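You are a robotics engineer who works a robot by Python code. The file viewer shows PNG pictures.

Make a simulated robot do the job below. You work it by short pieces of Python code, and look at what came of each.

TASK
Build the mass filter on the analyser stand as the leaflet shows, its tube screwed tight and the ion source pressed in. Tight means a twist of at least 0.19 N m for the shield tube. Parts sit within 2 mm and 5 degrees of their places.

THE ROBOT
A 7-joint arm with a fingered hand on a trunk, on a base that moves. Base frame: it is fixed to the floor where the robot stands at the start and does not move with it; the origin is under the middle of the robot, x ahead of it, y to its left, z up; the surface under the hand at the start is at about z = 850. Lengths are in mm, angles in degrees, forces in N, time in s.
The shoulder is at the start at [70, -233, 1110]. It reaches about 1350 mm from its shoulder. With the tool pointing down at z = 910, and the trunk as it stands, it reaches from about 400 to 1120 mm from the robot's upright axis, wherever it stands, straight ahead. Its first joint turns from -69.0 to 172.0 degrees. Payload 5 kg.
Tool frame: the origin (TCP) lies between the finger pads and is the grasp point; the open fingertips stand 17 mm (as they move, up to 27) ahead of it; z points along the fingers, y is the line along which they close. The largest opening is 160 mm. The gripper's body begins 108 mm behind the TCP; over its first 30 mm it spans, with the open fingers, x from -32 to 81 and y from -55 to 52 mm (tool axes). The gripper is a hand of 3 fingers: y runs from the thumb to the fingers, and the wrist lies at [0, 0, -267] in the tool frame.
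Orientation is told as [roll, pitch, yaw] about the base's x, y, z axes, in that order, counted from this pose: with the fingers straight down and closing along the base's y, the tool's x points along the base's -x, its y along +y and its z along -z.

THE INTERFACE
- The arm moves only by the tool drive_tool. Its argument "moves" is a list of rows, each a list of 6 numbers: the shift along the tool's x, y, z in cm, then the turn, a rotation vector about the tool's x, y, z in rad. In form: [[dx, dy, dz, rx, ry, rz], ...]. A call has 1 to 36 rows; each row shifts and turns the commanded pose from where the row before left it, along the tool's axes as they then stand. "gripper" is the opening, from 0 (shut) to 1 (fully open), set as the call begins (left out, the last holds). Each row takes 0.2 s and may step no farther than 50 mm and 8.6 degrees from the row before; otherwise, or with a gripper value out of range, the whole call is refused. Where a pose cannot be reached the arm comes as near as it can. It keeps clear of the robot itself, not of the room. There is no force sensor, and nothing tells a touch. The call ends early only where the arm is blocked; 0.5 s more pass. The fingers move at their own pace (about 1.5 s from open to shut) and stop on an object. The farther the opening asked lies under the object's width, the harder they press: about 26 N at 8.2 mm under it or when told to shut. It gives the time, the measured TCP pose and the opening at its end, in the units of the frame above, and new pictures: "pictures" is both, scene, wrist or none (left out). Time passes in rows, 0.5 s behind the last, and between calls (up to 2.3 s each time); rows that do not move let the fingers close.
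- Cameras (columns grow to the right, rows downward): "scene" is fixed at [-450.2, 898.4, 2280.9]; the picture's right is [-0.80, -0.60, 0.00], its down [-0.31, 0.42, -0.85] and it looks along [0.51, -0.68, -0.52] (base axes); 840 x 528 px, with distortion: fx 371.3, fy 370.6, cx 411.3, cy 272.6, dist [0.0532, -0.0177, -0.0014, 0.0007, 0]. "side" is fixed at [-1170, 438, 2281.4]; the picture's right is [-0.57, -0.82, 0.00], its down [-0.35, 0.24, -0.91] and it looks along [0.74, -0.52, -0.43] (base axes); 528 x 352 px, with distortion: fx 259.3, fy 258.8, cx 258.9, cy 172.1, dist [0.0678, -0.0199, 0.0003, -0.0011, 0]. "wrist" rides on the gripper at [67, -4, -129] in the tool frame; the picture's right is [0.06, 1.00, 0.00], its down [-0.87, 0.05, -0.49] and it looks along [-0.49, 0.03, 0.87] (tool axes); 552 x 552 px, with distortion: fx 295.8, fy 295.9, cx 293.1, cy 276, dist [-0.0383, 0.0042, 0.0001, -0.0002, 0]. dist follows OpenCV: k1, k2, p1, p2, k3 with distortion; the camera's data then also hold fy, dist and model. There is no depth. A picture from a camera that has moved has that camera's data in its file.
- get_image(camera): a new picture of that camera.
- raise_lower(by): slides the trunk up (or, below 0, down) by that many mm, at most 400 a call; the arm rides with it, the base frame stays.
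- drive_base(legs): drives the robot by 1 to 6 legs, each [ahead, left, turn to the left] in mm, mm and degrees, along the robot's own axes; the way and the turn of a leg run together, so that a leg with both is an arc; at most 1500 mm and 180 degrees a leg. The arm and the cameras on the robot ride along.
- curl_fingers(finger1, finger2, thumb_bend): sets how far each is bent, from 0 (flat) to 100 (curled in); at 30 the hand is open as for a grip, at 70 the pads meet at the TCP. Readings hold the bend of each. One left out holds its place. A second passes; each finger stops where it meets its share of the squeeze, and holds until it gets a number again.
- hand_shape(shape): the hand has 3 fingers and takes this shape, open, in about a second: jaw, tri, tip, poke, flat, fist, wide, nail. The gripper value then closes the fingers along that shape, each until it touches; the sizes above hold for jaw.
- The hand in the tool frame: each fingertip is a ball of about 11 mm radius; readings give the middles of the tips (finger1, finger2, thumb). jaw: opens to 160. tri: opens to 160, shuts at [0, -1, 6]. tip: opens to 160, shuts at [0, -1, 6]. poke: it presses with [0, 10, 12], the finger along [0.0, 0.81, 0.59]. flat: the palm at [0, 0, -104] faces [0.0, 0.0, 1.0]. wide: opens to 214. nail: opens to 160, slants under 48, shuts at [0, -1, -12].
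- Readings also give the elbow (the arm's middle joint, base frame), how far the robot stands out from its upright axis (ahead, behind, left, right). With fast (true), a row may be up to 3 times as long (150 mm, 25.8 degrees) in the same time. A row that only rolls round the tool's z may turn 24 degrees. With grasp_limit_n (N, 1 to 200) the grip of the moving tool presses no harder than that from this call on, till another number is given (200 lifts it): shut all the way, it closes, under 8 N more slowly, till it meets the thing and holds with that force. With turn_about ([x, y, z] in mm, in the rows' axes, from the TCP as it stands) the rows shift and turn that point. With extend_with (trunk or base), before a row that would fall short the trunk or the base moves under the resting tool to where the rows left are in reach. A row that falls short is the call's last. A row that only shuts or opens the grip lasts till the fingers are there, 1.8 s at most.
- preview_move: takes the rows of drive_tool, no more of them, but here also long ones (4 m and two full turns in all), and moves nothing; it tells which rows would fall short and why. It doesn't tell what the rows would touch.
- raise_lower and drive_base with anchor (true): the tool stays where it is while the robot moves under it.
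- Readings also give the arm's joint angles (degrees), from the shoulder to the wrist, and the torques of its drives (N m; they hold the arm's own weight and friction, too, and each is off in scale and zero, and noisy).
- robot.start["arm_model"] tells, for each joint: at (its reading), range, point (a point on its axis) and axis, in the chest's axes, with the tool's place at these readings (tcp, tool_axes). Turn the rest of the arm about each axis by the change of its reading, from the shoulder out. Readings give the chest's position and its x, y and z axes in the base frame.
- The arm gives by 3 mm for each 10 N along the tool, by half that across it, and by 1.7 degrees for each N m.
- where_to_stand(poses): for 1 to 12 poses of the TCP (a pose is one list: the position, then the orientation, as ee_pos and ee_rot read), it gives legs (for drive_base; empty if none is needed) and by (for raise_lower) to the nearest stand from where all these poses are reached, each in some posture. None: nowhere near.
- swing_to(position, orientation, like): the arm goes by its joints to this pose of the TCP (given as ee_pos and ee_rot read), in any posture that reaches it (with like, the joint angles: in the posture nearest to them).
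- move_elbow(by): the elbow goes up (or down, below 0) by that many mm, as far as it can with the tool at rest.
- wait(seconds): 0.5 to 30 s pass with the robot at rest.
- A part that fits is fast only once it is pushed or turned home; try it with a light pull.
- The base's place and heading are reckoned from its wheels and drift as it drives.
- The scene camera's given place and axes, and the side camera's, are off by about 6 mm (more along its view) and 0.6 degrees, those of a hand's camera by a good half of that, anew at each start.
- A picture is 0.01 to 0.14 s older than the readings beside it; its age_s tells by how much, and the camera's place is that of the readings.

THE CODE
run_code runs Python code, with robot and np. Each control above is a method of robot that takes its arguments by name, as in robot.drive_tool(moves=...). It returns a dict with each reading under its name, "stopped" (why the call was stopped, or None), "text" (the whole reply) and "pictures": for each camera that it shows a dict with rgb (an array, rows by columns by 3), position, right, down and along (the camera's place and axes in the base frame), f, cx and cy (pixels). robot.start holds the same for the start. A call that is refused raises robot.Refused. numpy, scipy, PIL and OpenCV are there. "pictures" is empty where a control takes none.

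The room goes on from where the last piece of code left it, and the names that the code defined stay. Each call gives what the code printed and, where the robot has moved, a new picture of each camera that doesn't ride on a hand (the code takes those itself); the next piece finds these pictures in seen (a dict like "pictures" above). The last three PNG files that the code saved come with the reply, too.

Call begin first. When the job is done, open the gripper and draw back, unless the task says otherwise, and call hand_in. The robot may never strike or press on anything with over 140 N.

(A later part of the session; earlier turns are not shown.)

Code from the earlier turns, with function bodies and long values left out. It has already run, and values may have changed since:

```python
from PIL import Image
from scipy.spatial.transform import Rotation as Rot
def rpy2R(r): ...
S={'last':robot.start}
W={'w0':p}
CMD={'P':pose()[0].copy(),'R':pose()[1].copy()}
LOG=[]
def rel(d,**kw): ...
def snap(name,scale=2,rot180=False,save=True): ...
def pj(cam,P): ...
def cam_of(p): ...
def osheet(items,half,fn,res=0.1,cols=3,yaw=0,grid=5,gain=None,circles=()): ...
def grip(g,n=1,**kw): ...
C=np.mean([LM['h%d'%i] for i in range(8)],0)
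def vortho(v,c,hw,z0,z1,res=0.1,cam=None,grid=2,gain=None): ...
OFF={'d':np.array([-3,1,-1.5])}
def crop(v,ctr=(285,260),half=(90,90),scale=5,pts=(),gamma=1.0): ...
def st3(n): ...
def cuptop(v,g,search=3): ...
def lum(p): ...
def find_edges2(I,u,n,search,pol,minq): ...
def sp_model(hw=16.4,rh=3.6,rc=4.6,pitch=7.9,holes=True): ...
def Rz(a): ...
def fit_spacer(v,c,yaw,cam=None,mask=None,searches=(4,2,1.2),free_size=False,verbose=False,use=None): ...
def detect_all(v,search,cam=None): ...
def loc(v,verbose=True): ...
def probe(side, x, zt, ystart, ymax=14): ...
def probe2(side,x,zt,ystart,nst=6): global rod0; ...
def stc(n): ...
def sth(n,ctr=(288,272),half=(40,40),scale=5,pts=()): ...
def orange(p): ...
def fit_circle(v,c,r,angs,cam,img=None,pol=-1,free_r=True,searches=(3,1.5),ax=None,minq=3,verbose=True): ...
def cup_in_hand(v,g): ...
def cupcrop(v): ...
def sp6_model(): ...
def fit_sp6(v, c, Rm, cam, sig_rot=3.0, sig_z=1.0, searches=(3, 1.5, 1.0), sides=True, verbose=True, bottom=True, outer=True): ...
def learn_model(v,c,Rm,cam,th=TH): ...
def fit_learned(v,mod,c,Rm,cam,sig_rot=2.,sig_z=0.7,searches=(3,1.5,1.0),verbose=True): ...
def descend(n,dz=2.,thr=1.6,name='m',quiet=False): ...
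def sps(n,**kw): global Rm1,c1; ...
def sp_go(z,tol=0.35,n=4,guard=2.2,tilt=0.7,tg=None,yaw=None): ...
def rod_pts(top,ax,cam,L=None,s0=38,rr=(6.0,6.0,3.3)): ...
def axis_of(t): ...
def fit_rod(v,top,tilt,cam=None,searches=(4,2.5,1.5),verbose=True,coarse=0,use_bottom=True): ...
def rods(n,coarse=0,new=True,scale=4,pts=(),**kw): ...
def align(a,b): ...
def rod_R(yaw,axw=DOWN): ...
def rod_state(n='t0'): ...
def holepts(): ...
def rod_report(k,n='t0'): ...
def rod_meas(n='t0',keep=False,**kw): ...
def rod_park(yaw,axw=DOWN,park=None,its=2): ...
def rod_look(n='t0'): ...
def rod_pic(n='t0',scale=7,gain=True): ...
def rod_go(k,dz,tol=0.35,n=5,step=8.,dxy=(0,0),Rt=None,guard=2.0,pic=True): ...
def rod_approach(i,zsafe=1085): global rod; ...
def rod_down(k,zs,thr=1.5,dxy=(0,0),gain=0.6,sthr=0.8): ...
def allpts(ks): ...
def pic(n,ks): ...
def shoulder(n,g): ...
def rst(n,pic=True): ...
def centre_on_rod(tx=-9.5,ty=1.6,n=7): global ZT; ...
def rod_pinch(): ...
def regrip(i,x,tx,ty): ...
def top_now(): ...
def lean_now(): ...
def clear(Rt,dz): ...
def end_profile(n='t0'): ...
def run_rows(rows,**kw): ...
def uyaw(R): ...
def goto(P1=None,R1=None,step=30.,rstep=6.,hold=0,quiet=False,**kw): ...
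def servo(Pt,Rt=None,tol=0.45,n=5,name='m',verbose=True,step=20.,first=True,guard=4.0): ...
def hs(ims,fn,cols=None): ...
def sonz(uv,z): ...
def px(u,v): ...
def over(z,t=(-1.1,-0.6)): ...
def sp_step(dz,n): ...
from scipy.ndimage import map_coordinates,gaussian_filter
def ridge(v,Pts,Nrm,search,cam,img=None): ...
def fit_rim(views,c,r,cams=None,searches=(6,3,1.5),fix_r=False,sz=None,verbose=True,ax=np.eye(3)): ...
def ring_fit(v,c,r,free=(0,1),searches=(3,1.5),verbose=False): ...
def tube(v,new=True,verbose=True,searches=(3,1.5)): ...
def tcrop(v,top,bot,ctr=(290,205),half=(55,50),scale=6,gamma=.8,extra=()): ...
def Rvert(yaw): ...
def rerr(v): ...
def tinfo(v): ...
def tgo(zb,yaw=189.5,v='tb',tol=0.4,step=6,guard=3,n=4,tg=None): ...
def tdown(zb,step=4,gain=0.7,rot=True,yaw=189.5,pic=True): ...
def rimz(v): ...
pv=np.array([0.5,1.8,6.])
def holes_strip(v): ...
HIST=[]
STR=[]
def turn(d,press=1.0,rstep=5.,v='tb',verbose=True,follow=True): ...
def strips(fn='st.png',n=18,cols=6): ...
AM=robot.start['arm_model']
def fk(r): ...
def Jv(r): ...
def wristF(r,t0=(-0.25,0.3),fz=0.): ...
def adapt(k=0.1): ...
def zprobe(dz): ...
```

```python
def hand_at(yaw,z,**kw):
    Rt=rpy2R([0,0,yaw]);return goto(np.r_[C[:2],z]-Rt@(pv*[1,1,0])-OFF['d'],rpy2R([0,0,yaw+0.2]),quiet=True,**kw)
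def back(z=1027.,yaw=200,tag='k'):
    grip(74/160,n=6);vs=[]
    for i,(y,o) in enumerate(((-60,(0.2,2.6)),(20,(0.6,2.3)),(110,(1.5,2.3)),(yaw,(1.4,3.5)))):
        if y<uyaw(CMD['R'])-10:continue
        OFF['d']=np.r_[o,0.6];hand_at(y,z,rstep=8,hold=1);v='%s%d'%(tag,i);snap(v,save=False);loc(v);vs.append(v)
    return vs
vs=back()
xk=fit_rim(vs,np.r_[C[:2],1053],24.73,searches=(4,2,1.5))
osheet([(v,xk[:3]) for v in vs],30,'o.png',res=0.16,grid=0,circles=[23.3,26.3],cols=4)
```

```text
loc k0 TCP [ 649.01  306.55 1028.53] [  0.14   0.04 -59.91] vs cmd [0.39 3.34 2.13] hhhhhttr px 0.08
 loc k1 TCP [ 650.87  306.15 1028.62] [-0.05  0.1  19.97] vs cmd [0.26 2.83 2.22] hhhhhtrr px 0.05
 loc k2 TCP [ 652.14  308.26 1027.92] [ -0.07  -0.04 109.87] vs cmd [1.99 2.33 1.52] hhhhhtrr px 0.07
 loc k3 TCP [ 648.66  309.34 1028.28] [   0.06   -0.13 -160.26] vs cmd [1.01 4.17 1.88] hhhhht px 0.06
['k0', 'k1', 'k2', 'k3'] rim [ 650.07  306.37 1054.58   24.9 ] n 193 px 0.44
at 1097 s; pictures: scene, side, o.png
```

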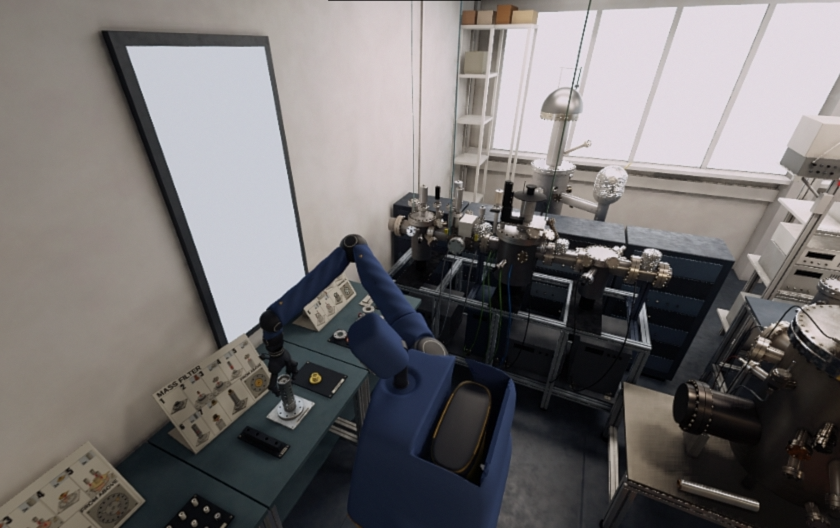

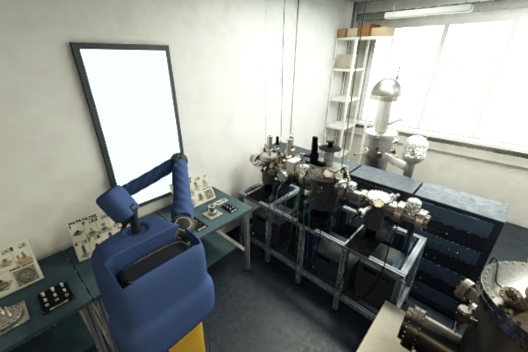

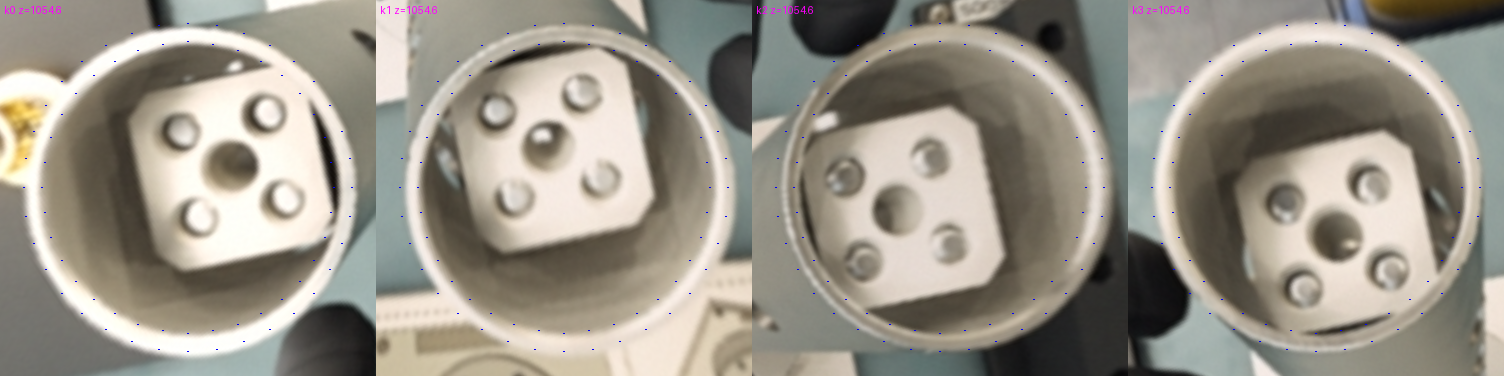

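```python
def regrip(z=1026.,yaw=200,lim=14):
    Rt=rpy2R([0,0,yaw]);OFF['d']=np.array([1.1,4.0,1.8])
    servo(np.r_[C[:2],z]-Rt@(pv*[1,1,0]),name='tb',tol=0.5,n=3,step=5,guard=3)
    grip(0.0,n=7,grasp_limit_n=lim);snap('tb',save=False);P,R=loc('tb',False);print('gripped w',S['last']['width'],'lag',P-CMD['P']-OFF['d'],'tq',S['last']['joint torques'],wristF(S['last']))
    STR.clear();STR.append(holes_strip('tb'))
def stroke(d=15,ymin=-66,lim=0.47):
    while uyaw(CMD['R'])-d>=ymin:
        adapt();t=turn(d,press=0.8)
        if t>lim: print('torque!');return True
    return False
regrip();stroke();strips(n=19,cols=7)
```

```text
servo tb 0 err [ 0.47  0.12 -0.43] rpy [   0.01   -0.19 -160.3 ] off [1.57 4.12 1.37] hhhhhtr
gripped w 43.6 lag [ 0.41  0.38 -0.73] tq [29.79, -7.93, 21.17, -3.25, -0.49, 0.43, 0.21] [-0.49 -0.67]
yaw 185.4 yawlag 0.20 z 1024.71 pv [0.57 0.07] lag [0.56 0.06 0.41] rp [ 0.01 -0.19] tq567 [-0.83, 0.67, 0.26] j7 -96.1 w 43.7 rim 348.99
yaw 170.5 yawlag 0.32 z 1024.86 pv [-0.54  0.17] lag [-0.6   0.17  0.95] rp [-0.02  0.27] tq567 [-0.45, 1.21, -0.04] j7 -80.9 w 43.7 rim 349.2
yaw 154.9 yawlag -0.34 z 1024.80 pv [ 0.58 -0.33] lag [ 0.62 -0.34  0.74] rp [-0.    0.02] tq567 [-0.5, 1.1, 0.14] j7 -66.2 w 43.7 rim 348.32
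yaw 140.6 yawlag 0.42 z 1024.64 pv [0.27 0.21] lag [0.26 0.24 0.65] rp [0.17 0.08] tq567 [-0.69, 0.23, 0.12] j7 -51.7 w 43.7 rim 349.18
yaw 125.5 yawlag 0.27 z 1024.61 pv [ 0.84 -0.53] lag [ 0.84 -0.55  0.77] rp [ 0.03 -0.02] tq567 [-0.58, -0.44, 0.08] j7 -37.0 w 43.4 rim 349.23
yaw 109.8 yawlag -0.37 z 1024.37 pv [ 0.42 -0.71] lag [ 0.43 -0.72  0.56] rp [0.07 0.11] tq567 [-0.72, 0.26, 0.36] j7 -22.1 w 43.4 rim 349.28
yaw 95.4 yawlag 0.24 z 1024.44 pv [ 0.81 -0.61] lag [ 0.78 -0.59  0.87] rp [-0.13  0.17] tq567 [-1.02, -0.34, 0.22] j7 -7.5 w 43.4 rim 349.12
yaw 80.5 yawlag 0.26 z 1024.27 pv [ 0.21 -0.83] lag [ 0.22 -0.82  0.62] rp [-0.06  0.23] tq567 [-0.1, 0.51, 0.12] j7 7.4 w 43.5 rim 348.89
yaw 65.4 yawlag 0.23 z 1023.87 pv [-0.17 -1.02] lag [-0.18 -1.04  0.41] rp [0.   0.07] tq567 [-1.08, 0.53, 0.16] j7 22.2 w 43.5 rim 349.31
yaw 50.3 yawlag 0.09 z 1023.97 pv [-0.2  -0.82] lag [-0.21 -0.82  0.9 ] rp [-0.02  0.01] tq567 [-0.03, 0.08, 0.15] j7 37.5 w 43.5 rim 349.18
yaw 35.4 yawlag 0.24 z 1024.11 pv [-0.04 -0.75] lag [-0.04 -0.72  0.94] rp [-0.22  0.14] tq567 [0.09, -0.28, 0.09] j7 52.5 w 43.5 rim 349.26
yaw 21.1 yawlag 0.93 z 1024.02 pv [-0.63 -0.73] lag [-0.6  -0.73  0.71] rp [0.01 0.19] tq567 [0.64, 0.36, 0.19] j7 67.0 w 43.5 rim 349.37
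yaw 5.5 yawlag 0.27 z 1024.23 pv [-0.83 -0.25] lag [-0.85 -0.23  1.01] rp [-0.19  0.23] tq567 [-0.29, -0.07, 0.07] j7 81.9 w 43.5 rim 349.2
yaw -9.2 yawlag 0.56 z 1024.06 pv [-0.74 -0.67] lag [-0.75 -0.69  0.63] rp [0.01 0.04] tq567 [-1.18, 0.26, 0.14] j7 97.5 w 43.4 rim 349.37
yaw -24.4 yawlag 0.36 z 1023.53 pv [-1.47  0.31] lag [-1.48  0.32  0.27] rp [-0.03 -0.08] tq567 [-0.22, 1.0, 0.1] j7 112.6 w 43.4 rim 349.69
yaw -39.5 yawlag 0.32 z 1023.51 pv [-0.88  0.24] lag [-0.87  0.24  0.78] rp [-0.08 -0.05] tq567 [-0.54, -0.03, 0.17] j7 127.1 w 43.4 rim 349.9
yaw -54.9 yawlag -0.13 z 1023.35 pv [-0.62  0.86] lag [-0.61  0.86  0.63] rp [-0.24  0.15] tq567 [1.06, 0.25, 0.16] j7 142.2 w 43.4 rim 350.51
at 1116 s; pictures: scene, side, st.png
```

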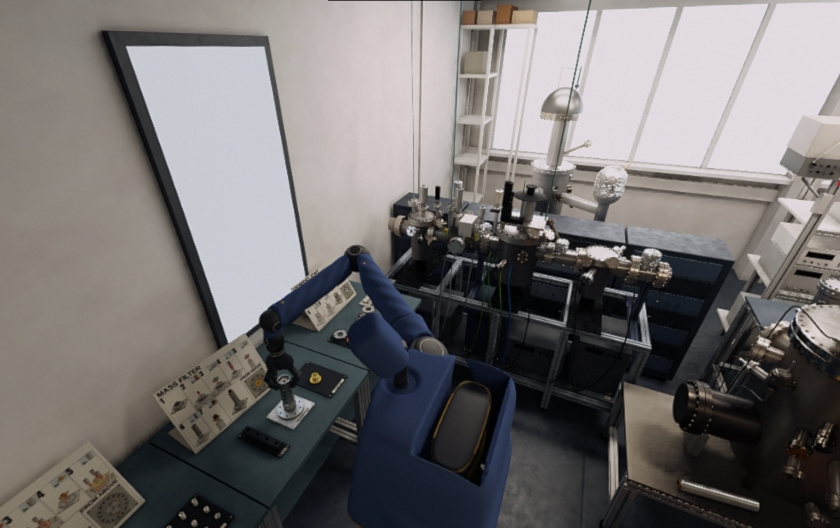

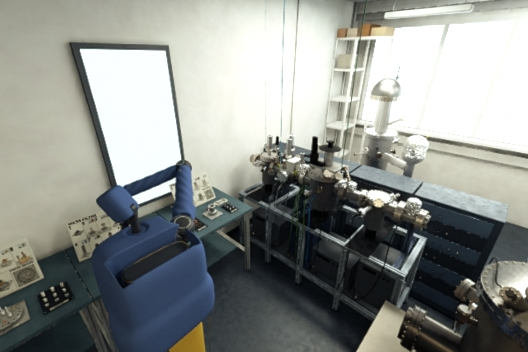

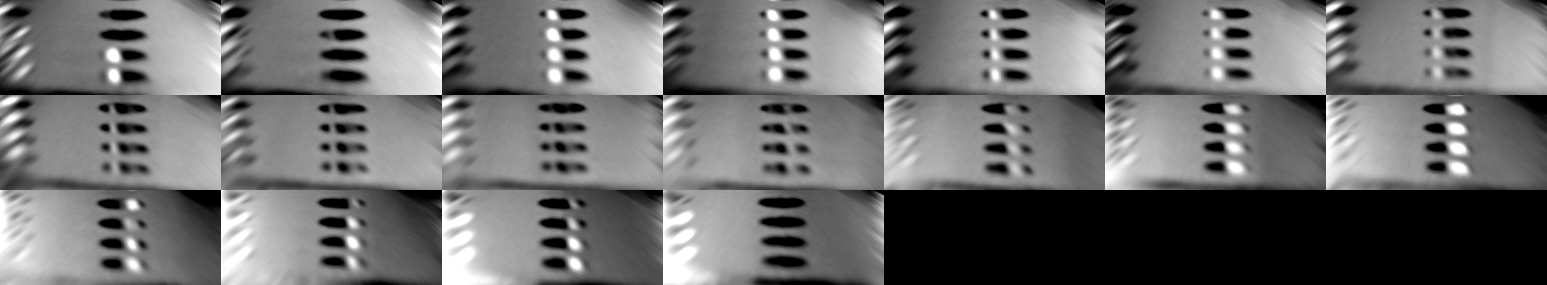

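```python
rel([0,0,0.7],quiet=True)
vs=back(z=1024.5,tag='l');xl=fit_rim(vs,np.r_[C[:2],1053],24.9,searches=(4,2,1.5))
regrip(z=1025.);stroke();strips(n=19,cols=7)
```

```text
loc l0 TCP [ 649.27  306.65 1025.5 ] [ -0.19   0.03 -59.9 ] vs cmd [0.64 3.44 1.6 ] hhhhhttr px 0.08
 loc l1 TCP [ 650.85  305.28 1024.09] [ 0.19 -0.1  19.74] vs cmd [0.23 1.96 0.19] hhhhhtrr px 0.05
 loc l2 TCP [ 651.31  309.09 1025.18] [  0.06   0.13 108.97] vs cmd [1.15 3.16 1.28] hhhhhtrr px 0.04
 loc l3 TCP [ 650.23  309.08 1024.77] [   0.02    0.1  -160.72] vs cmd [2.58 3.92 0.87] hhhhhtr px 0.08
['l0', 'l1', 'l2', 'l3'] rim [ 649.83  306.35 1053.54   24.91] n 191 px 0.38
servo tb 0 err [ 0.46  0.28 -0.16] rpy [   0.02    0.1  -160.07] off [1.56 4.28 1.64] hhhhhtr
gripped w 42.6 lag [-0.01  0.43 -0.52] tq [30.63, -9.49, 20.27, -2.06, -0.32, 0.16, 0.14] [ 0.52 -0.2 ]
yaw 185.3 yawlag 0.13 z 1024.09 pv [ 0.28 -0.05] lag [ 0.28 -0.07  0.47] rp [-0.07  0.04] tq567 [-1.58, 0.26, 0.1] j7 -96.1 w 43.0 rim 347.5
yaw 170.2 yawlag -0.03 z 1024.02 pv [ 0.35 -0.55] lag [ 0.35 -0.55  0.73] rp [-0.08  0.09] tq567 [-1.75, 0.46, 0.21] j7 -81.4 w 43.0 rim 347.47
yaw 155.3 yawlag 0.12 z 1023.78 pv [ 0.43 -0.02] lag [ 0.44 -0.02  0.55] rp [-0.02 -0.05] tq567 [-0.89, -0.33, 0.13] j7 -66.7 w 43.3 rim 348.03
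yaw 140.3 yawlag 0.06 z 1023.85 pv [ 0.32 -0.2 ] lag [ 0.34 -0.19  0.87] rp [ 0.13 -0.13] tq567 [-0.01, 0.53, 0.14] j7 -51.8 w 43.3 rim 347.74
yaw 125.2 yawlag -0.03 z 1023.73 pv [ 0.34 -0.37] lag [ 0.32 -0.35  0.68] rp [0.11 0.07] tq567 [-1.06, 0.32, 0.16] j7 -37.2 w 43.3 rim 348.17
yaw 109.9 yawlag -0.35 z 1023.61 pv [ 0.69 -0.34] lag [ 0.72 -0.36  0.68] rp [ 0.25 -0.16] tq567 [-0.88, -0.34, 0.18] j7 -22.5 w 43.4 rim 348.15
yaw 95.4 yawlag 0.22 z 1023.77 pv [ 0.64 -0.13] lag [ 0.62 -0.12  0.96] rp [ 0.17 -0.17] tq567 [-0.9, 0.58, 0.27] j7 -7.8 w 43.7 rim 347.71
yaw 80.4 yawlag 0.24 z 1023.53 pv [ 0.38 -0.57] lag [ 0.39 -0.56  0.56] rp [ 0.23 -0.02] tq567 [-1.03, 0.25, 0.29] j7 6.9 w 43.7 rim 347.93
yaw 65.4 yawlag 0.20 z 1023.08 pv [ 0.07 -0.26] lag [ 0.04 -0.26  0.34] rp [-0.08 -0.09] tq567 [0.93, 0.79, 0.16] j7 22.6 w 43.7 rim 347.35
yaw 50.4 yawlag 0.23 z 1022.98 pv [-0.01 -0.25] lag [ 0.01 -0.26  0.71] rp [ 0.14 -0.1 ] tq567 [-0.41, 0.55, 0.24] j7 37.3 w 43.7 rim 348.22
yaw 35.3 yawlag 0.13 z 1023.18 pv [-0.02 -0.28] lag [-0.01 -0.27  1.  ] rp [0.07 0.01] tq567 [-0.55, 0.35, 0.11] j7 52.2 w 43.7 rim 348.01
yaw 20.3 yawlag 0.15 z 1023.21 pv [-0.13 -0.23] lag [-0.14 -0.21  0.83] rp [-0.07 -0.  ] tq567 [0.46, 1.0, 0.16] j7 67.2 w 43.7 rim 348.26
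yaw 5.5 yawlag 0.31 z 1023.20 pv [-0.06 -0.41] lag [-0.04 -0.42  0.79] rp [0.08 0.08] tq567 [-0.51, 0.45, 0.17] j7 82.2 w 43.4 rim 348.1
yaw -9.4 yawlag 0.36 z 1023.04 pv [-0.1  -0.03] lag [-0.09 -0.02  0.64] rp [-0.04  0.16] tq567 [0.98, 0.81, 0.13] j7 97.2 w 43.4 rim 348.2
yaw -24.5 yawlag 0.32 z 1022.81 pv [-0.42  0.35] lag [-0.42  0.37  0.57] rp [-0.25  0.04] tq567 [1.4, 0.33, 0.06] j7 112.2 w 43.4 rim 347.86
yaw -39.5 yawlag 0.28 z 1022.86 pv [-0.09  0.1 ] lag [-0.12  0.1   0.85] rp [-0.06 -0.13] tq567 [0.9, 0.0, 0.2] j7 127.5 w 43.4 rim 348.36
yaw -54.4 yawlag 0.37 z 1022.81 pv [-0.08 -0.14] lag [-0.06 -0.17  0.75] rp [-0.06  0.16] tq567 [-0.85, 0.24, 0.11] j7 142.3 w 43.4 rim 347.99
at 1147 s; pictures: scene, side, st.png
```

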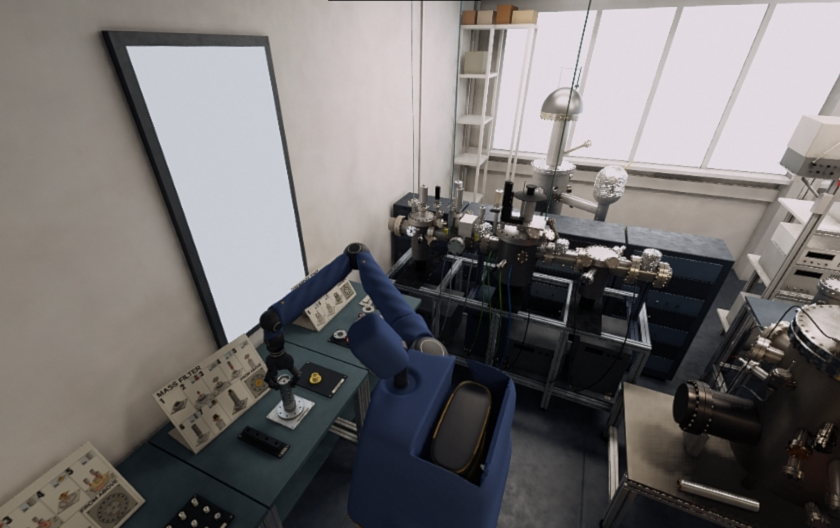

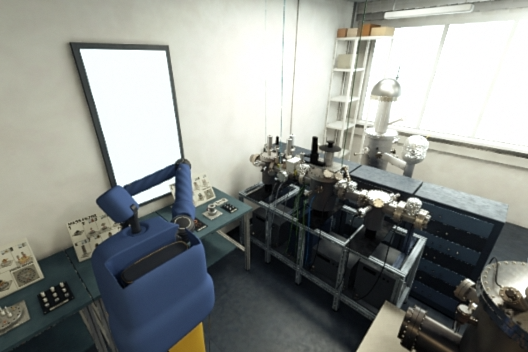

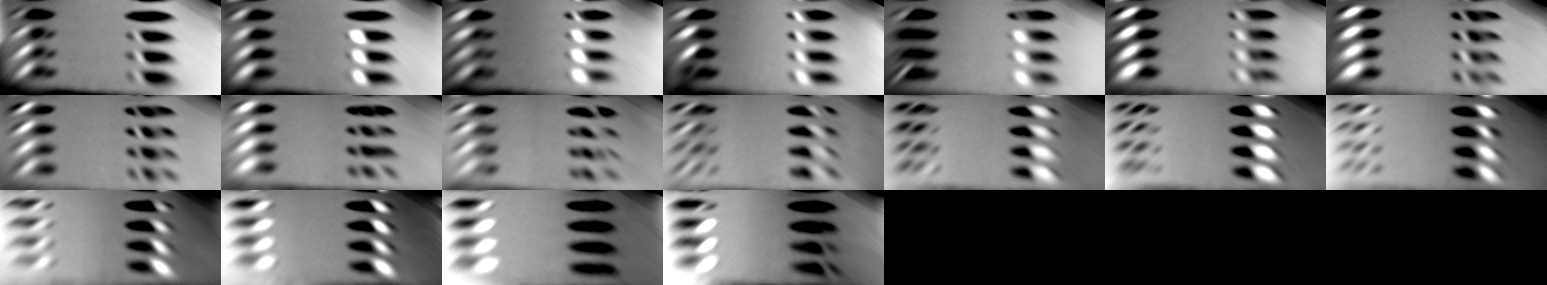

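```python
rel([0,0,0.7],quiet=True)
vs=back(z=1023.5,tag='n');xn=fit_rim(vs,np.r_[C[:2],1052.3],24.9,searches=(4,2,1.5))
regrip(z=1024.);stroke();strips(n=19,cols=7)
```

```text
loc n0 TCP [ 649.22  306.53 1024.75] [ -0.2   -0.23 -60.  ] vs cmd [0.6  3.32 1.85] hhhhhttr px 0.06
 loc n1 TCP [ 651.35  306.55 1024.76] [ 0.2   0.03 19.97] vs cmd [0.74 3.23 1.86] hhhhhtrr px 0.04
 loc n2 TCP [ 653.29  309.54 1025.02] [  0.12  -0.05 109.87] vs cmd [3.14 3.61 2.12] hhhhhtr px 0.04
 loc n3 TCP [ 649.73  309.62 1024.96] [  -0.06    0.35 -160.43] vs cmd [2.08 4.45 2.06] hhhhhtr px 0.1
['n0', 'n1', 'n2', 'n3'] rim [ 650.23  306.45 1052.07   25.15] n 181 px 0.46
servo tb 1 err [-0.22  0.34  0.06] rpy [  -0.05    0.29 -160.12] off [1.97 4.93 1.37] hhhhhtr
gripped w 43.0 lag [-0.12  0.38 -0.55] tq [30.67, -8.2, 20.39, -2.85, -0.75, 0.24, 0.3] [ 0.22 -1.41]
yaw 185.5 yawlag 0.32 z 1023.45 pv [-0.11  0.1 ] lag [-0.1   0.08  0.63] rp [-0.08 -0.02] tq567 [-0.91, -0.22, 0.11] j7 -95.6 w 43.3 rim 345.81
yaw 170.2 yawlag -0.04 z 1023.36 pv [0.2  0.11] lag [0.21 0.14 0.71] rp [0.13 0.01] tq567 [-0.84, -0.36, 0.2] j7 -80.9 w 43.4 rim 346.28
yaw 155.5 yawlag 0.31 z 1023.27 pv [-0.16  0.34] lag [-0.17  0.35  0.7 ] rp [0.2 0.1] tq567 [-1.44, 0.21, 0.17] j7 -66.2 w 43.4 rim 345.95
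yaw 140.3 yawlag 0.13 z 1023.32 pv [-0.4  -0.18] lag [-0.4  -0.23  0.86] rp [-0.19 -0.15] tq567 [-1.06, -0.09, 0.1] j7 -51.5 w 43.4 rim 346.47
yaw 125.2 yawlag 0.02 z 1023.10 pv [0.12 0.1 ] lag [0.14 0.11 0.57] rp [ 0.01 -0.17] tq567 [-2.27, -0.12, 0.13] j7 -36.8 w 43.4 rim 346.69
yaw 110.4 yawlag 0.19 z 1023.05 pv [0.26 0.25] lag [0.26 0.26 0.75] rp [ 0.12 -0.07] tq567 [-1.55, 0.09, 0.17] j7 -22.2 w 43.4 rim 346.3
yaw 95.4 yawlag 0.19 z 1022.93 pv [0.7 0.3] lag [0.71 0.32 0.68] rp [0.27 0.14] tq567 [-1.12, 0.21, 0.12] j7 -7.4 w 43.6 rim 346.49
yaw 80.2 yawlag -0.00 z 1022.96 pv [0.03 0.33] lag [-0.01  0.32  0.84] rp [-0.13  0.02] tq567 [-0.28, 1.1, -0.03] j7 7.7 w 43.7 rim 346.09
yaw 65.5 yawlag 0.29 z 1022.79 pv [0.19 0.15] lag [0.21 0.14 0.63] rp [ 0.11 -0.03] tq567 [0.18, 1.23, 0.2] j7 22.4 w 43.7 rim 346.11
yaw 50.3 yawlag 0.08 z 1022.76 pv [0.27 0.03] lag [0.27 0.05 0.76] rp [-0.03  0.15] tq567 [-0.95, 0.81, 0.24] j7 37.0 w 43.7 rim 346.45
yaw 35.0 yawlag -0.20 z 1022.87 pv [ 0.13 -0.05] lag [ 0.12 -0.05  0.91] rp [-0.05  0.11] tq567 [-0.14, 1.16, 0.22] j7 52.5 w 43.7 rim 346.16
yaw 20.6 yawlag 0.43 z 1022.58 pv [0.08 0.01] lag [0.11 0.01 0.51] rp [0.1  0.22] tq567 [0.77, 1.01, 0.15] j7 67.0 w 43.7 rim 346.52
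yaw 5.7 yawlag 0.45 z 1022.59 pv [0.12 0.15] lag [0.12 0.17 0.81] rp [-0.14  0.27] tq567 [0.46, 1.14, 0.2] j7 81.9 w 43.8 rim 346.75
yaw -9.4 yawlag 0.40 z 1022.27 pv [-0.06 -0.17] lag [-0.09 -0.19  0.48] rp [ 0.1 -0. ] tq567 [0.15, 1.13, 0.11] j7 96.9 w 43.8 rim 346.83
yaw -24.8 yawlag -0.02 z 1021.98 pv [ 0.22 -0.01] lag [ 0.22 -0.01  0.51] rp [0.01 0.13] tq567 [1.27, 0.53, 0.06] j7 112.3 w 43.8 rim 346.88
yaw -39.4 yawlag 0.39 z 1021.89 pv [0.08 0.05] lag [0.1  0.07 0.71] rp [-0.17  0.05] tq567 [-0.13, -0.26, 0.03] j7 127.0 w 43.8 rim 347.35
yaw -54.5 yawlag 0.31 z 1021.75 pv [ 0.13 -0.18] lag [ 0.14 -0.19  0.66] rp [-0.19  0.22] tq567 [0.1, 0.01, 0.12] j7 142.2 w 43.8 rim 347.39
at 1178 s; pictures: scene, side, st.png
```

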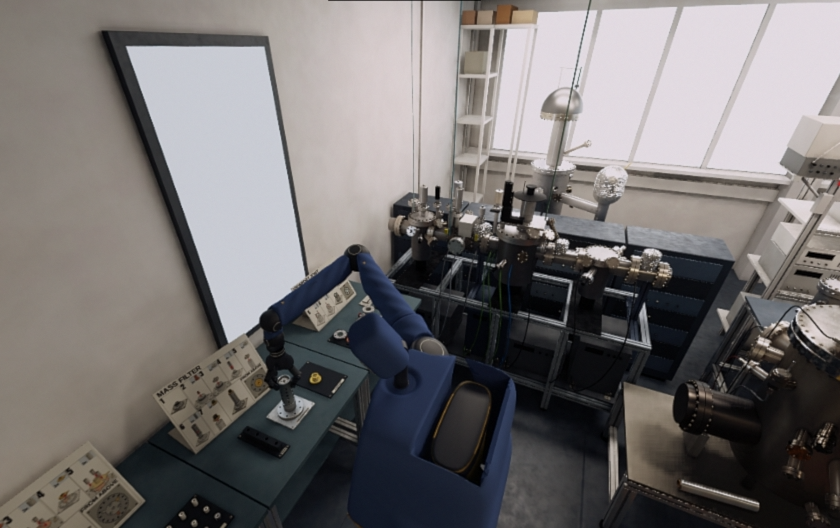

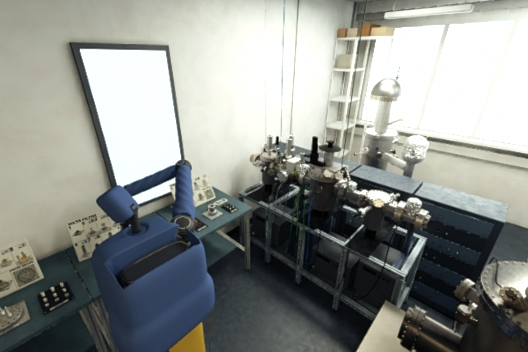

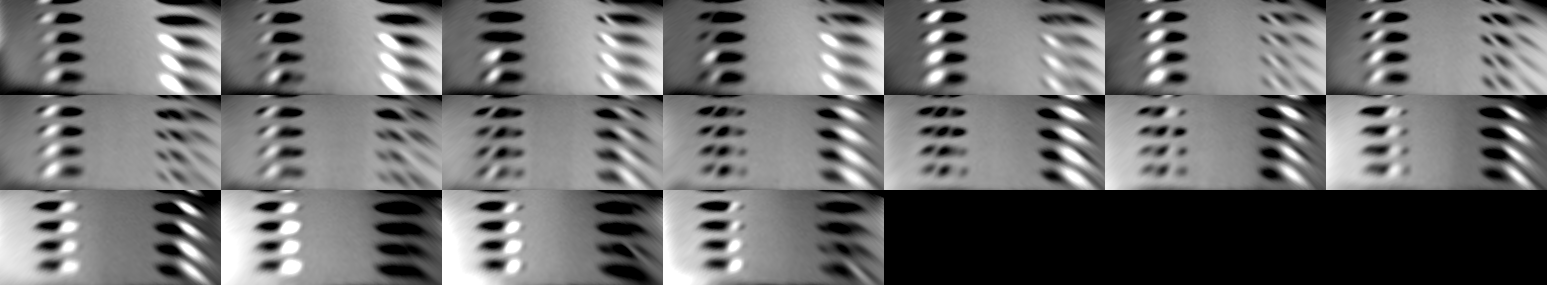

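```python
rel([0,0,0.7],quiet=True)
vs=back(z=1022.5,tag='o');xo=fit_rim(vs,np.r_[C[:2],1051.2],24.9,searches=(4,2,1.5))
regrip(z=1023.);stroke(d=10,lim=0.4);strips(n=28,cols=7)
```

```text
loc o0 TCP [ 650.08  306.79 1023.03] [ -0.27  -0.13 -59.83] vs cmd [1.46 3.59 1.13] hhhhhtr px 0.06
 loc o1 TCP [ 651.27  305.44 1023.  ] [ 0.17  0.14 20.09] vs cmd [0.66 2.12 1.1 ] hhhhhtrr px 0.06
 loc o2 TCP [ 653.13  308.91 1022.76] [ -0.03  -0.12 110.03] vs cmd [2.98 2.98 0.86] hhhhhtr px 0.04
 loc o3 TCP [ 649.79  309.67 1023.  ] [  -0.11    0.04 -159.98] vs cmd [2.14 4.5  1.1 ] hhhhhtr px 0.07
['o0', 'o1', 'o2', 'o3'] rim [ 650.25  306.55 1051.92   24.45] n 182 px 0.36
servo tb 2 err [-0.14 -0.37  0.59] rpy [  -0.05   -0.02 -160.01] off [2.49 3.6  0.8 ] hhhhhtr
gripped w 44.3 lag [-0.07 -0.03 -0.43] tq [30.85, -8.9, 21.89, -2.58, -0.09, 0.26, 0.16] [0.16 0.45]
yaw 190.4 yawlag 0.19 z 1022.97 pv [-0.41 -0.7 ] lag [-0.44 -0.7   0.61] rp [-0.08  0.1 ] tq567 [-0.16, 0.0, 0.19] j7 -100.8 w 43.9 rim 344.32
yaw 180.4 yawlag 0.17 z 1023.02 pv [-0.53  0.13] lag [-0.54  0.15  0.85] rp [0.09 0.25] tq567 [1.01, 0.11, 0.28] j7 -90.8 w 43.9 rim 344.64
yaw 170.9 yawlag 0.66 z 1023.26 pv [-0.52  0.03] lag [-0.53  0.02  1.04] rp [-0.01  0.15] tq567 [-0.69, 0.35, 0.06] j7 -81.5 w 43.9 rim 344.03
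yaw 160.2 yawlag -0.00 z 1023.19 pv [-0.32 -0.2 ] lag [-0.28 -0.23  0.73] rp [-0.21 -0.06] tq567 [-1.13, 0.22, 0.23] j7 -71.4 w 44.0 rim 344.57
yaw 150.5 yawlag 0.27 z 1023.08 pv [-0.39  0.  ] lag [-0.41  0.02  0.69] rp [-0.14  0.04] tq567 [-1.41, 0.07, 0.27] j7 -62.0 w 43.9 rim 344.36
yaw 140.7 yawlag 0.54 z 1022.98 pv [-0.24 -0.56] lag [-0.25 -0.56  0.7 ] rp [-0.19  0.06] tq567 [-1.41, 0.52, 0.21] j7 -52.3 w 43.4 rim 345.58
yaw 131.0 yawlag 0.75 z 1022.87 pv [ 0.2  -0.86] lag [ 0.21 -0.87  0.69] rp [-0.14 -0.13] tq567 [0.36, 0.21, 0.46] j7 -42.6 w 43.4 rim 346.42
torque!
at 1200 s; pictures: scene, side, st.png
```

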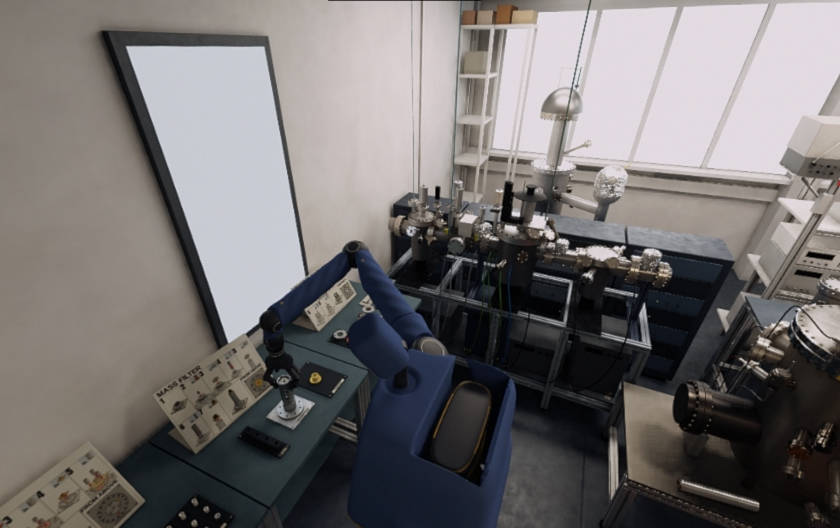

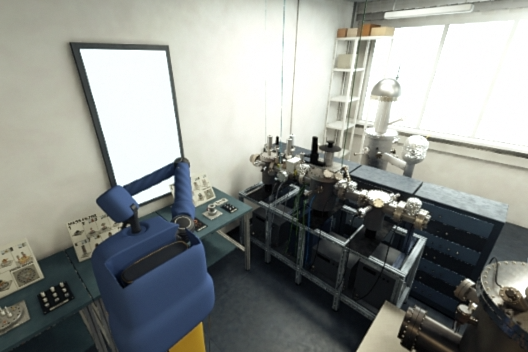

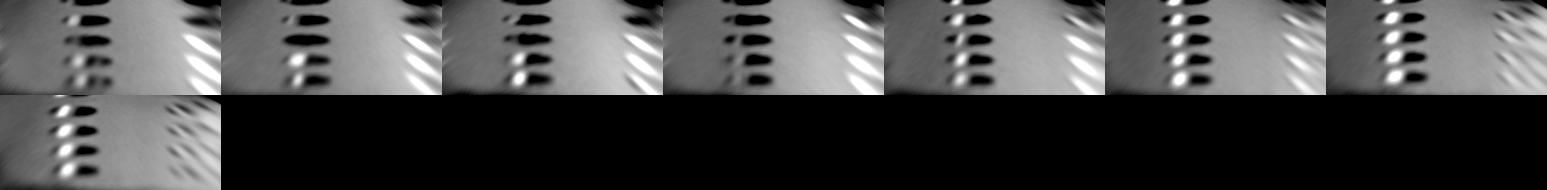

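```python
base=np.array([h[2] for h in HIST[:-3]]);print('baseline',base.mean(),base.std(),len(base))
def tq_avg(n=8):
    t=[]
    for i in range(n):
        run_rows([[0.]*6]);t.append(S['last']['joint torques'][6])
    print('tq7',t,'mean-base %.3f'%(np.mean(t)-base.mean()),S['last']['fingertips']);return np.mean(t)-base.mean()
tq_avg(10)
def tube_angle(v):
    # world angle (mod 60) of the tube's hole columns from the unwrapped wall
    s=holes_strip(v);d=s-gaussian_filter(s,(6,0));e=gaussian_filter((d[8:88]**2).mean(0),2.5);an=np.arange(-55,55.1,0.5)
    m=np.abs(an)<38;j=np.argmax(gaussian_filter(e,10)*m);w=np.sqrt(e)*(np.abs(an-an[j])<16);a=(w*an).sum()/w.sum()
    return a,(uyaw(W[v]['tcp'][1])-a)%60
print(tube_angle('tb'))
Image.fromarray(W['tb']['rgb']).resize((1104,1104),Image.LANCZOS).save('tb.png')
```

```text
baseline 0.15291666666666667 0.07725206757391315 72
tq7 [0.42, 0.36, 0.49, 0.41, 0.47, 0.45, 0.46, 0.58, 0.49, 0.35] mean-base 0.295 [[15.4, 30.7, 5.4], [-15.9, 30.6, 6.0], [-0.8, -34.2, 3.9]]
(np.float64(-16.122354504381917), np.float64(27.073027574667577))
at 1203 s; pictures: scene, side, tb.png
```

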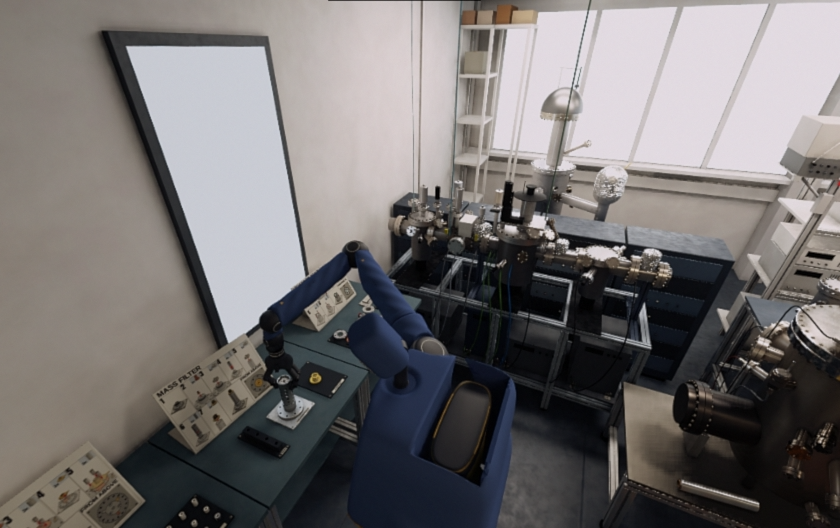

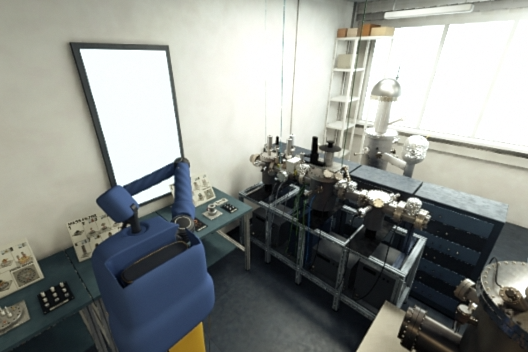

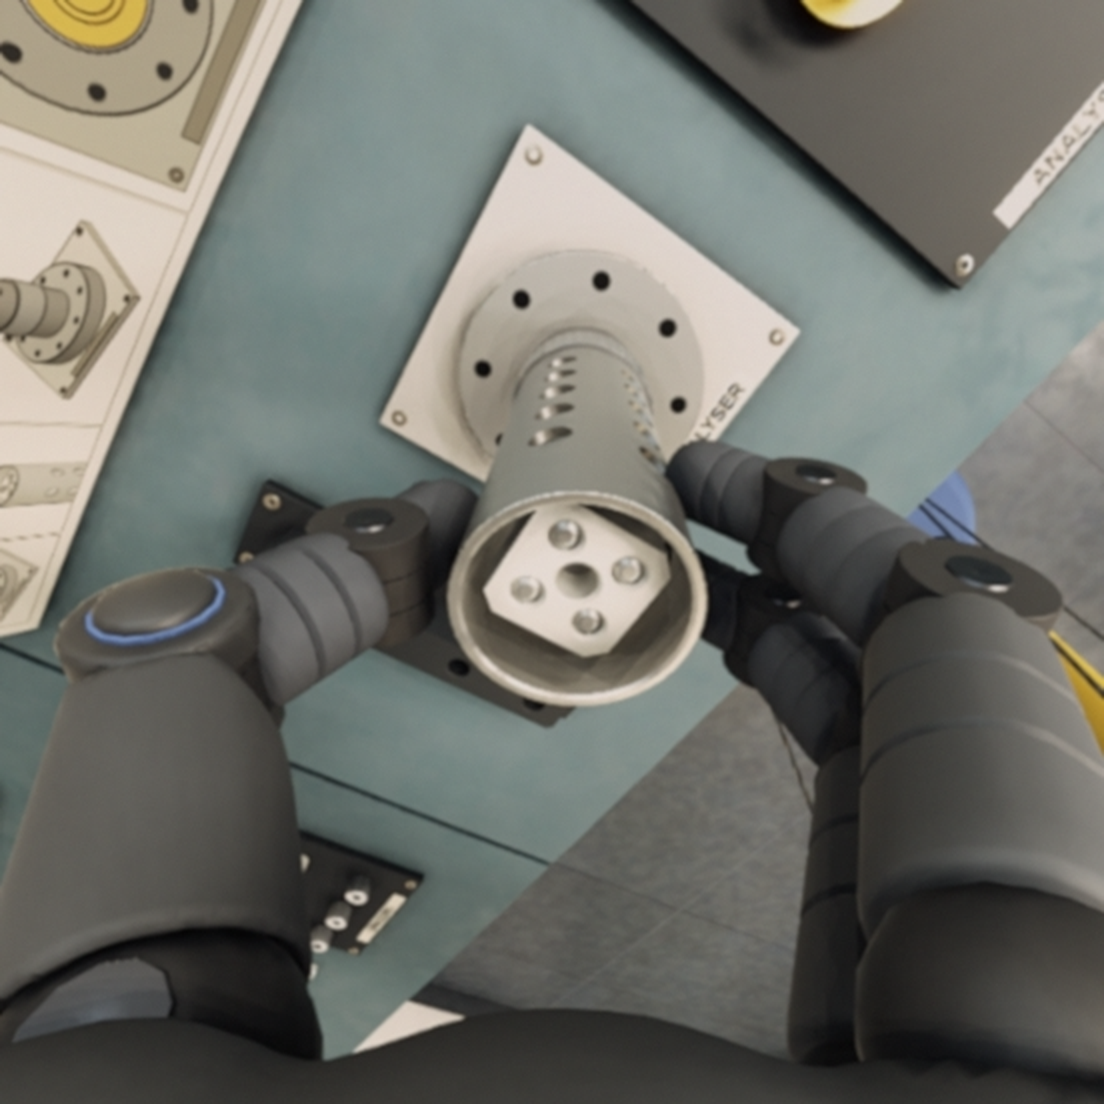

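```python
grip(0.0,n=3,grasp_limit_n=20);snap('tb',save=False);loc('tb',False);print(tube_angle('tb'));tq_avg(8)
for i in range(4):
    adapt();turn(2.5,press=0.6,rstep=1.5);print(tube_angle('tb'));t=tq_avg(10)
    if t>0.37:break
```

```text
(np.float64(-15.338846739588146), np.float64(26.056625925752343))
tq7 [0.44, 0.53, 0.48, 0.55, 0.47, 0.6, 0.42, 0.48] mean-base 0.343 [[15.4, 30.7, 5.4], [-15.9, 30.6, 6.0], [0.2, -33.3, 5.2]]
yaw 128.7 yawlag 0.98 z 1022.99 pv [ 0.25 -0.8 ] lag [ 0.24 -0.8   0.67] rp [-0.11 -0.14] tq567 [-0.54, 0.76, 0.62] j7 -40.8 w 42.8 rim 346.51
(np.float64(-18.470202503813393), np.float64(27.14716585275653))
tq7 [0.74, 0.82, 0.7, 0.62, 0.71, 0.64, 0.74, 0.66, 0.6, 0.76] mean-base 0.546 [[15.4, 30.7, 5.4], [-15.9, 30.6, 6.0], [0.2, -33.3, 5.2]]
at 1210 s; pictures: scene, side
```

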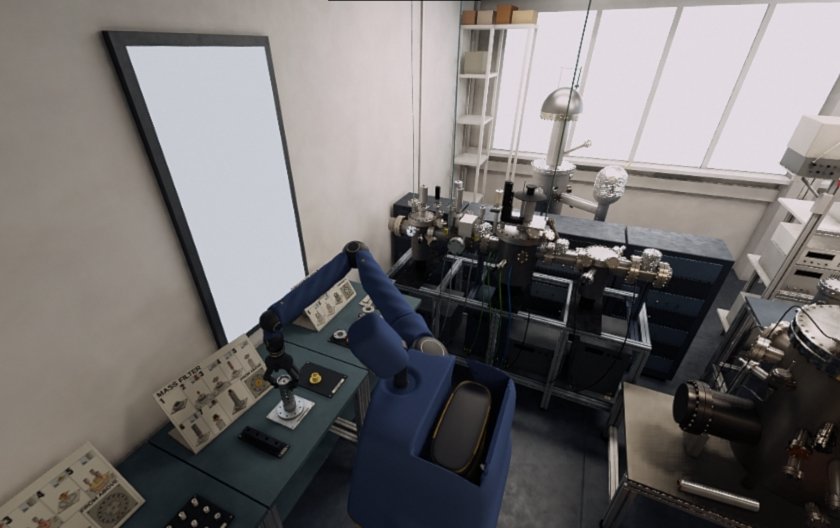

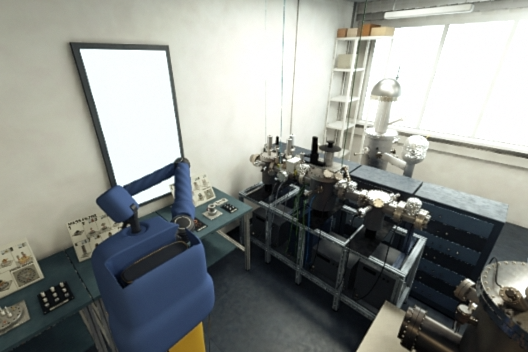

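```python
grip(76/160,n=6);tq_avg(10);snap('tb',save=False);loc('tb');print(tube_angle('tb'))
OFF['d']=np.array([2.2,3.2,1.2])
goto(CMD['P']+[0,0,75],step=10,quiet=True);grip(1.0,n=3)
vs=[]
for i,yaw in enumerate((190,101.8,11.8)):
    hand_at(yaw,1105,hold=2,rstep=8);v='v%d'%i;snap(v,save=(i==2));loc(v);vs.append(v)
xv=fit_rim(vs,np.r_[C[:2],1050.5],24.8,searches=(4,2,1.5))
osheet([(v,xv[:3]) for v in vs],30,'o.png',res=0.12,grid=0,circles=[23.3,26.3],cols=3)
```

```text
tq7 [0.16, 0.11, 0.26, 0.17, 0.23, 0.26, 0.21, 0.21, 0.2, 0.17] mean-base 0.045 [[14.2, 47.5, 6.3], [-15.2, 48.1, 6.1], [-0.3, -50.9, 5.0]]
 loc tb TCP [ 651.49  307.9  1023.07] [ -0.13  -0.19 127.66] vs cmd [2.62 2.84 1.56] hhhhht px 0.03
(np.float64(-18.848987981699867), np.float64(26.51004344947873))
 loc v0 TCP [ 648.97  309.35 1105.72] [   0.14   -0.08 -170.01] vs cmd [1.84 3.72 1.92] hhhhhhttrr px 0.07
 loc v1 TCP [ 651.58  307.9  1105.32] [  0.13  -0.05 101.41] vs cmd [1.99 3.1  1.52] hhhhhhttrrr px 0.06
 loc v2 TCP [ 649.43  304.47 1105.72] [ 0.19  0.07 11.72] vs cmd [0.63 2.19 1.92] hhhhhhtttrrr px 0.07
['v0', 'v1', 'v2'] rim [ 650.27  306.68 1051.49   24.63] n 147 px 0.28
at 1227 s; pictures: scene, side, v2.png, o.png
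```

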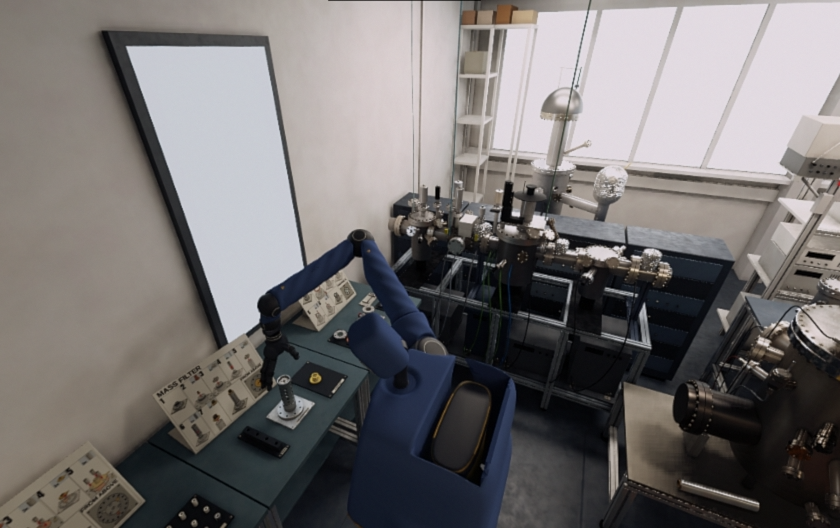

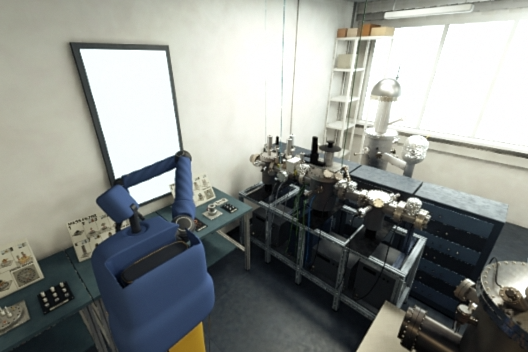

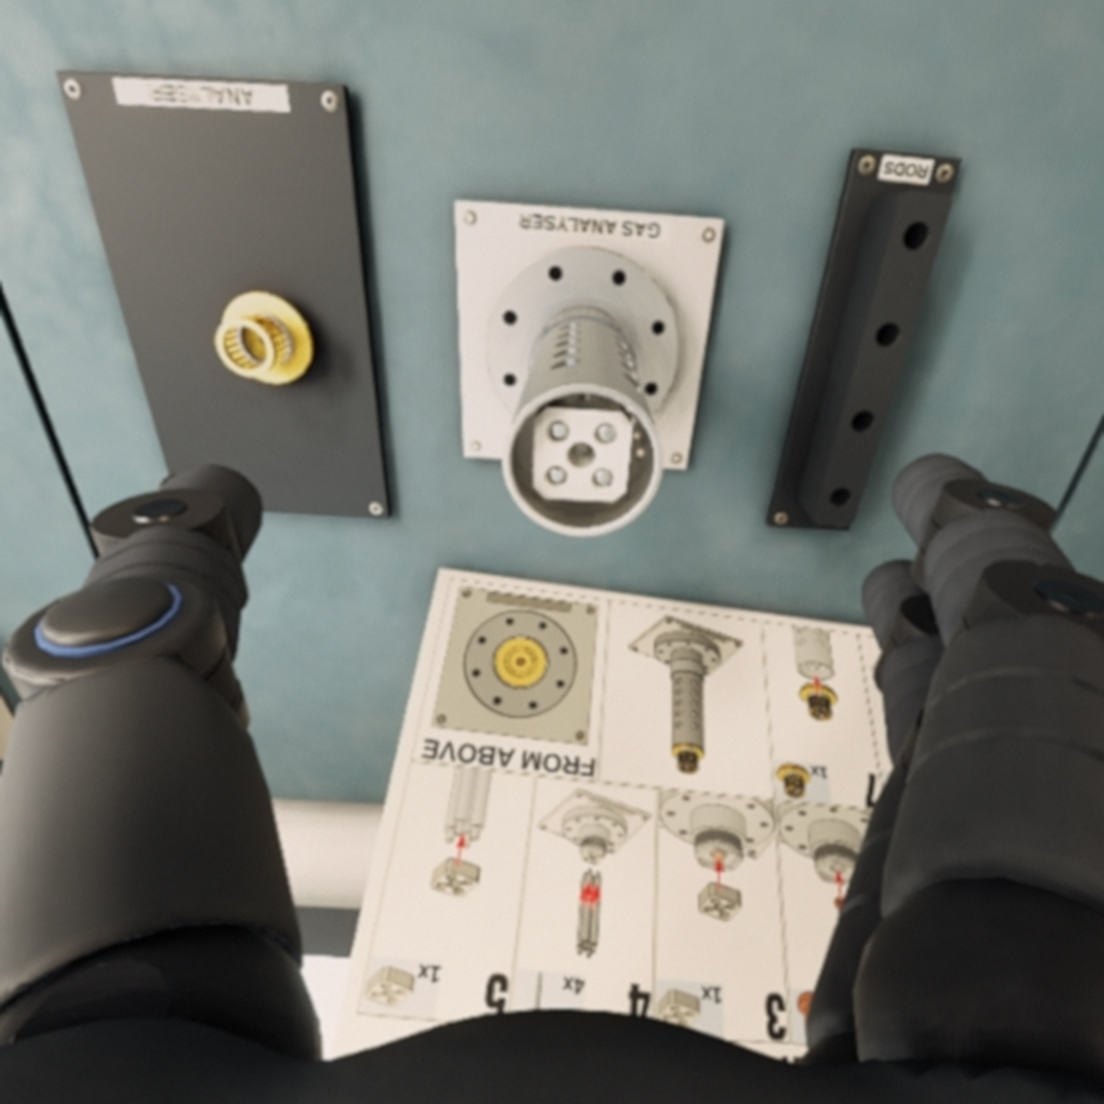

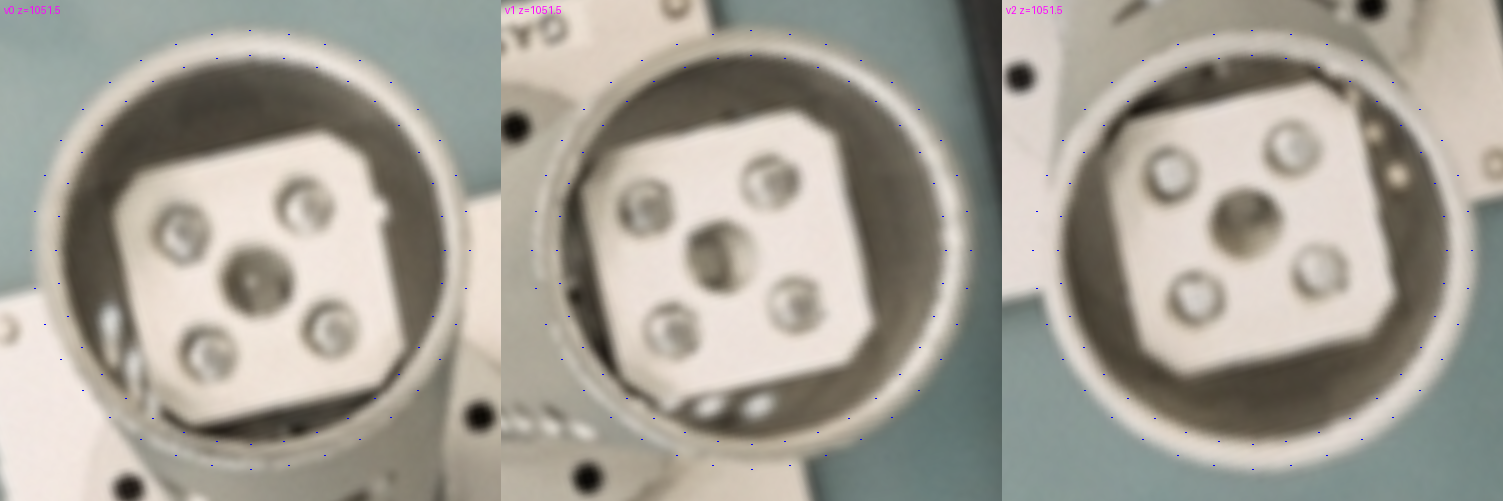

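```python
IS=np.array([692.0,122.9]);OFF['d']=np.array([1.0,2.2,0.8])
goto(np.r_[IS,1105]-OFF['d'],[0,0,11.8],quiet=True,gripper=80/160)
for i,yaw in enumerate((11.8,190,101.8)):
    if yaw==190: goto(None,[0,0,100],quiet=True,rstep=8)
    goto(np.r_[IS,945]-OFF['d'],[0,0,yaw],quiet=True,hold=2,rstep=8,step=25);snap('i%d'%i,save=False);loc('i%d'%i)
goto(np.r_[IS+[30,-140],945]-OFF['d'],quiet=True);goto(np.r_[IS+[30,-140],905]-OFF['d'],quiet=True,hold=2,step=15);snap('i3');loc('i3')
hs([crop(v,ctr=pj(cam_of(W[v]),np.r_[IS,874])[0],half=(45,48),scale=6) for v in ('i0','i1','i2','i3')],'c.png',cols=2)
vortho('i3',IS,32,846,904,res=0.06).save('vo.png')
```

```text
loc i0 TCP [691.05 123.31 945.08] [-0.02 -0.02 11.39] vs cmd [0.05 2.61 0.88] hhtt px 0.33
 loc i1 TCP [693.28 124.94 945.38] [   0.05   -0.03 -169.9 ] vs cmd [2.28 4.24 1.18] hhhhttt px 0.11
 loc i2 TCP [692.91 123.37 945.34] [  0.02   0.26 101.49] vs cmd [1.91 2.67 1.14] hhhhhhttr px 0.05
 loc i3 TCP [720.87 -15.56 904.61] [  0.02   0.07 101.62] vs cmd [-0.13  3.74  0.41]  px None
at 1242 s; pictures: scene, side, i3.png, c.png, vo.png
```

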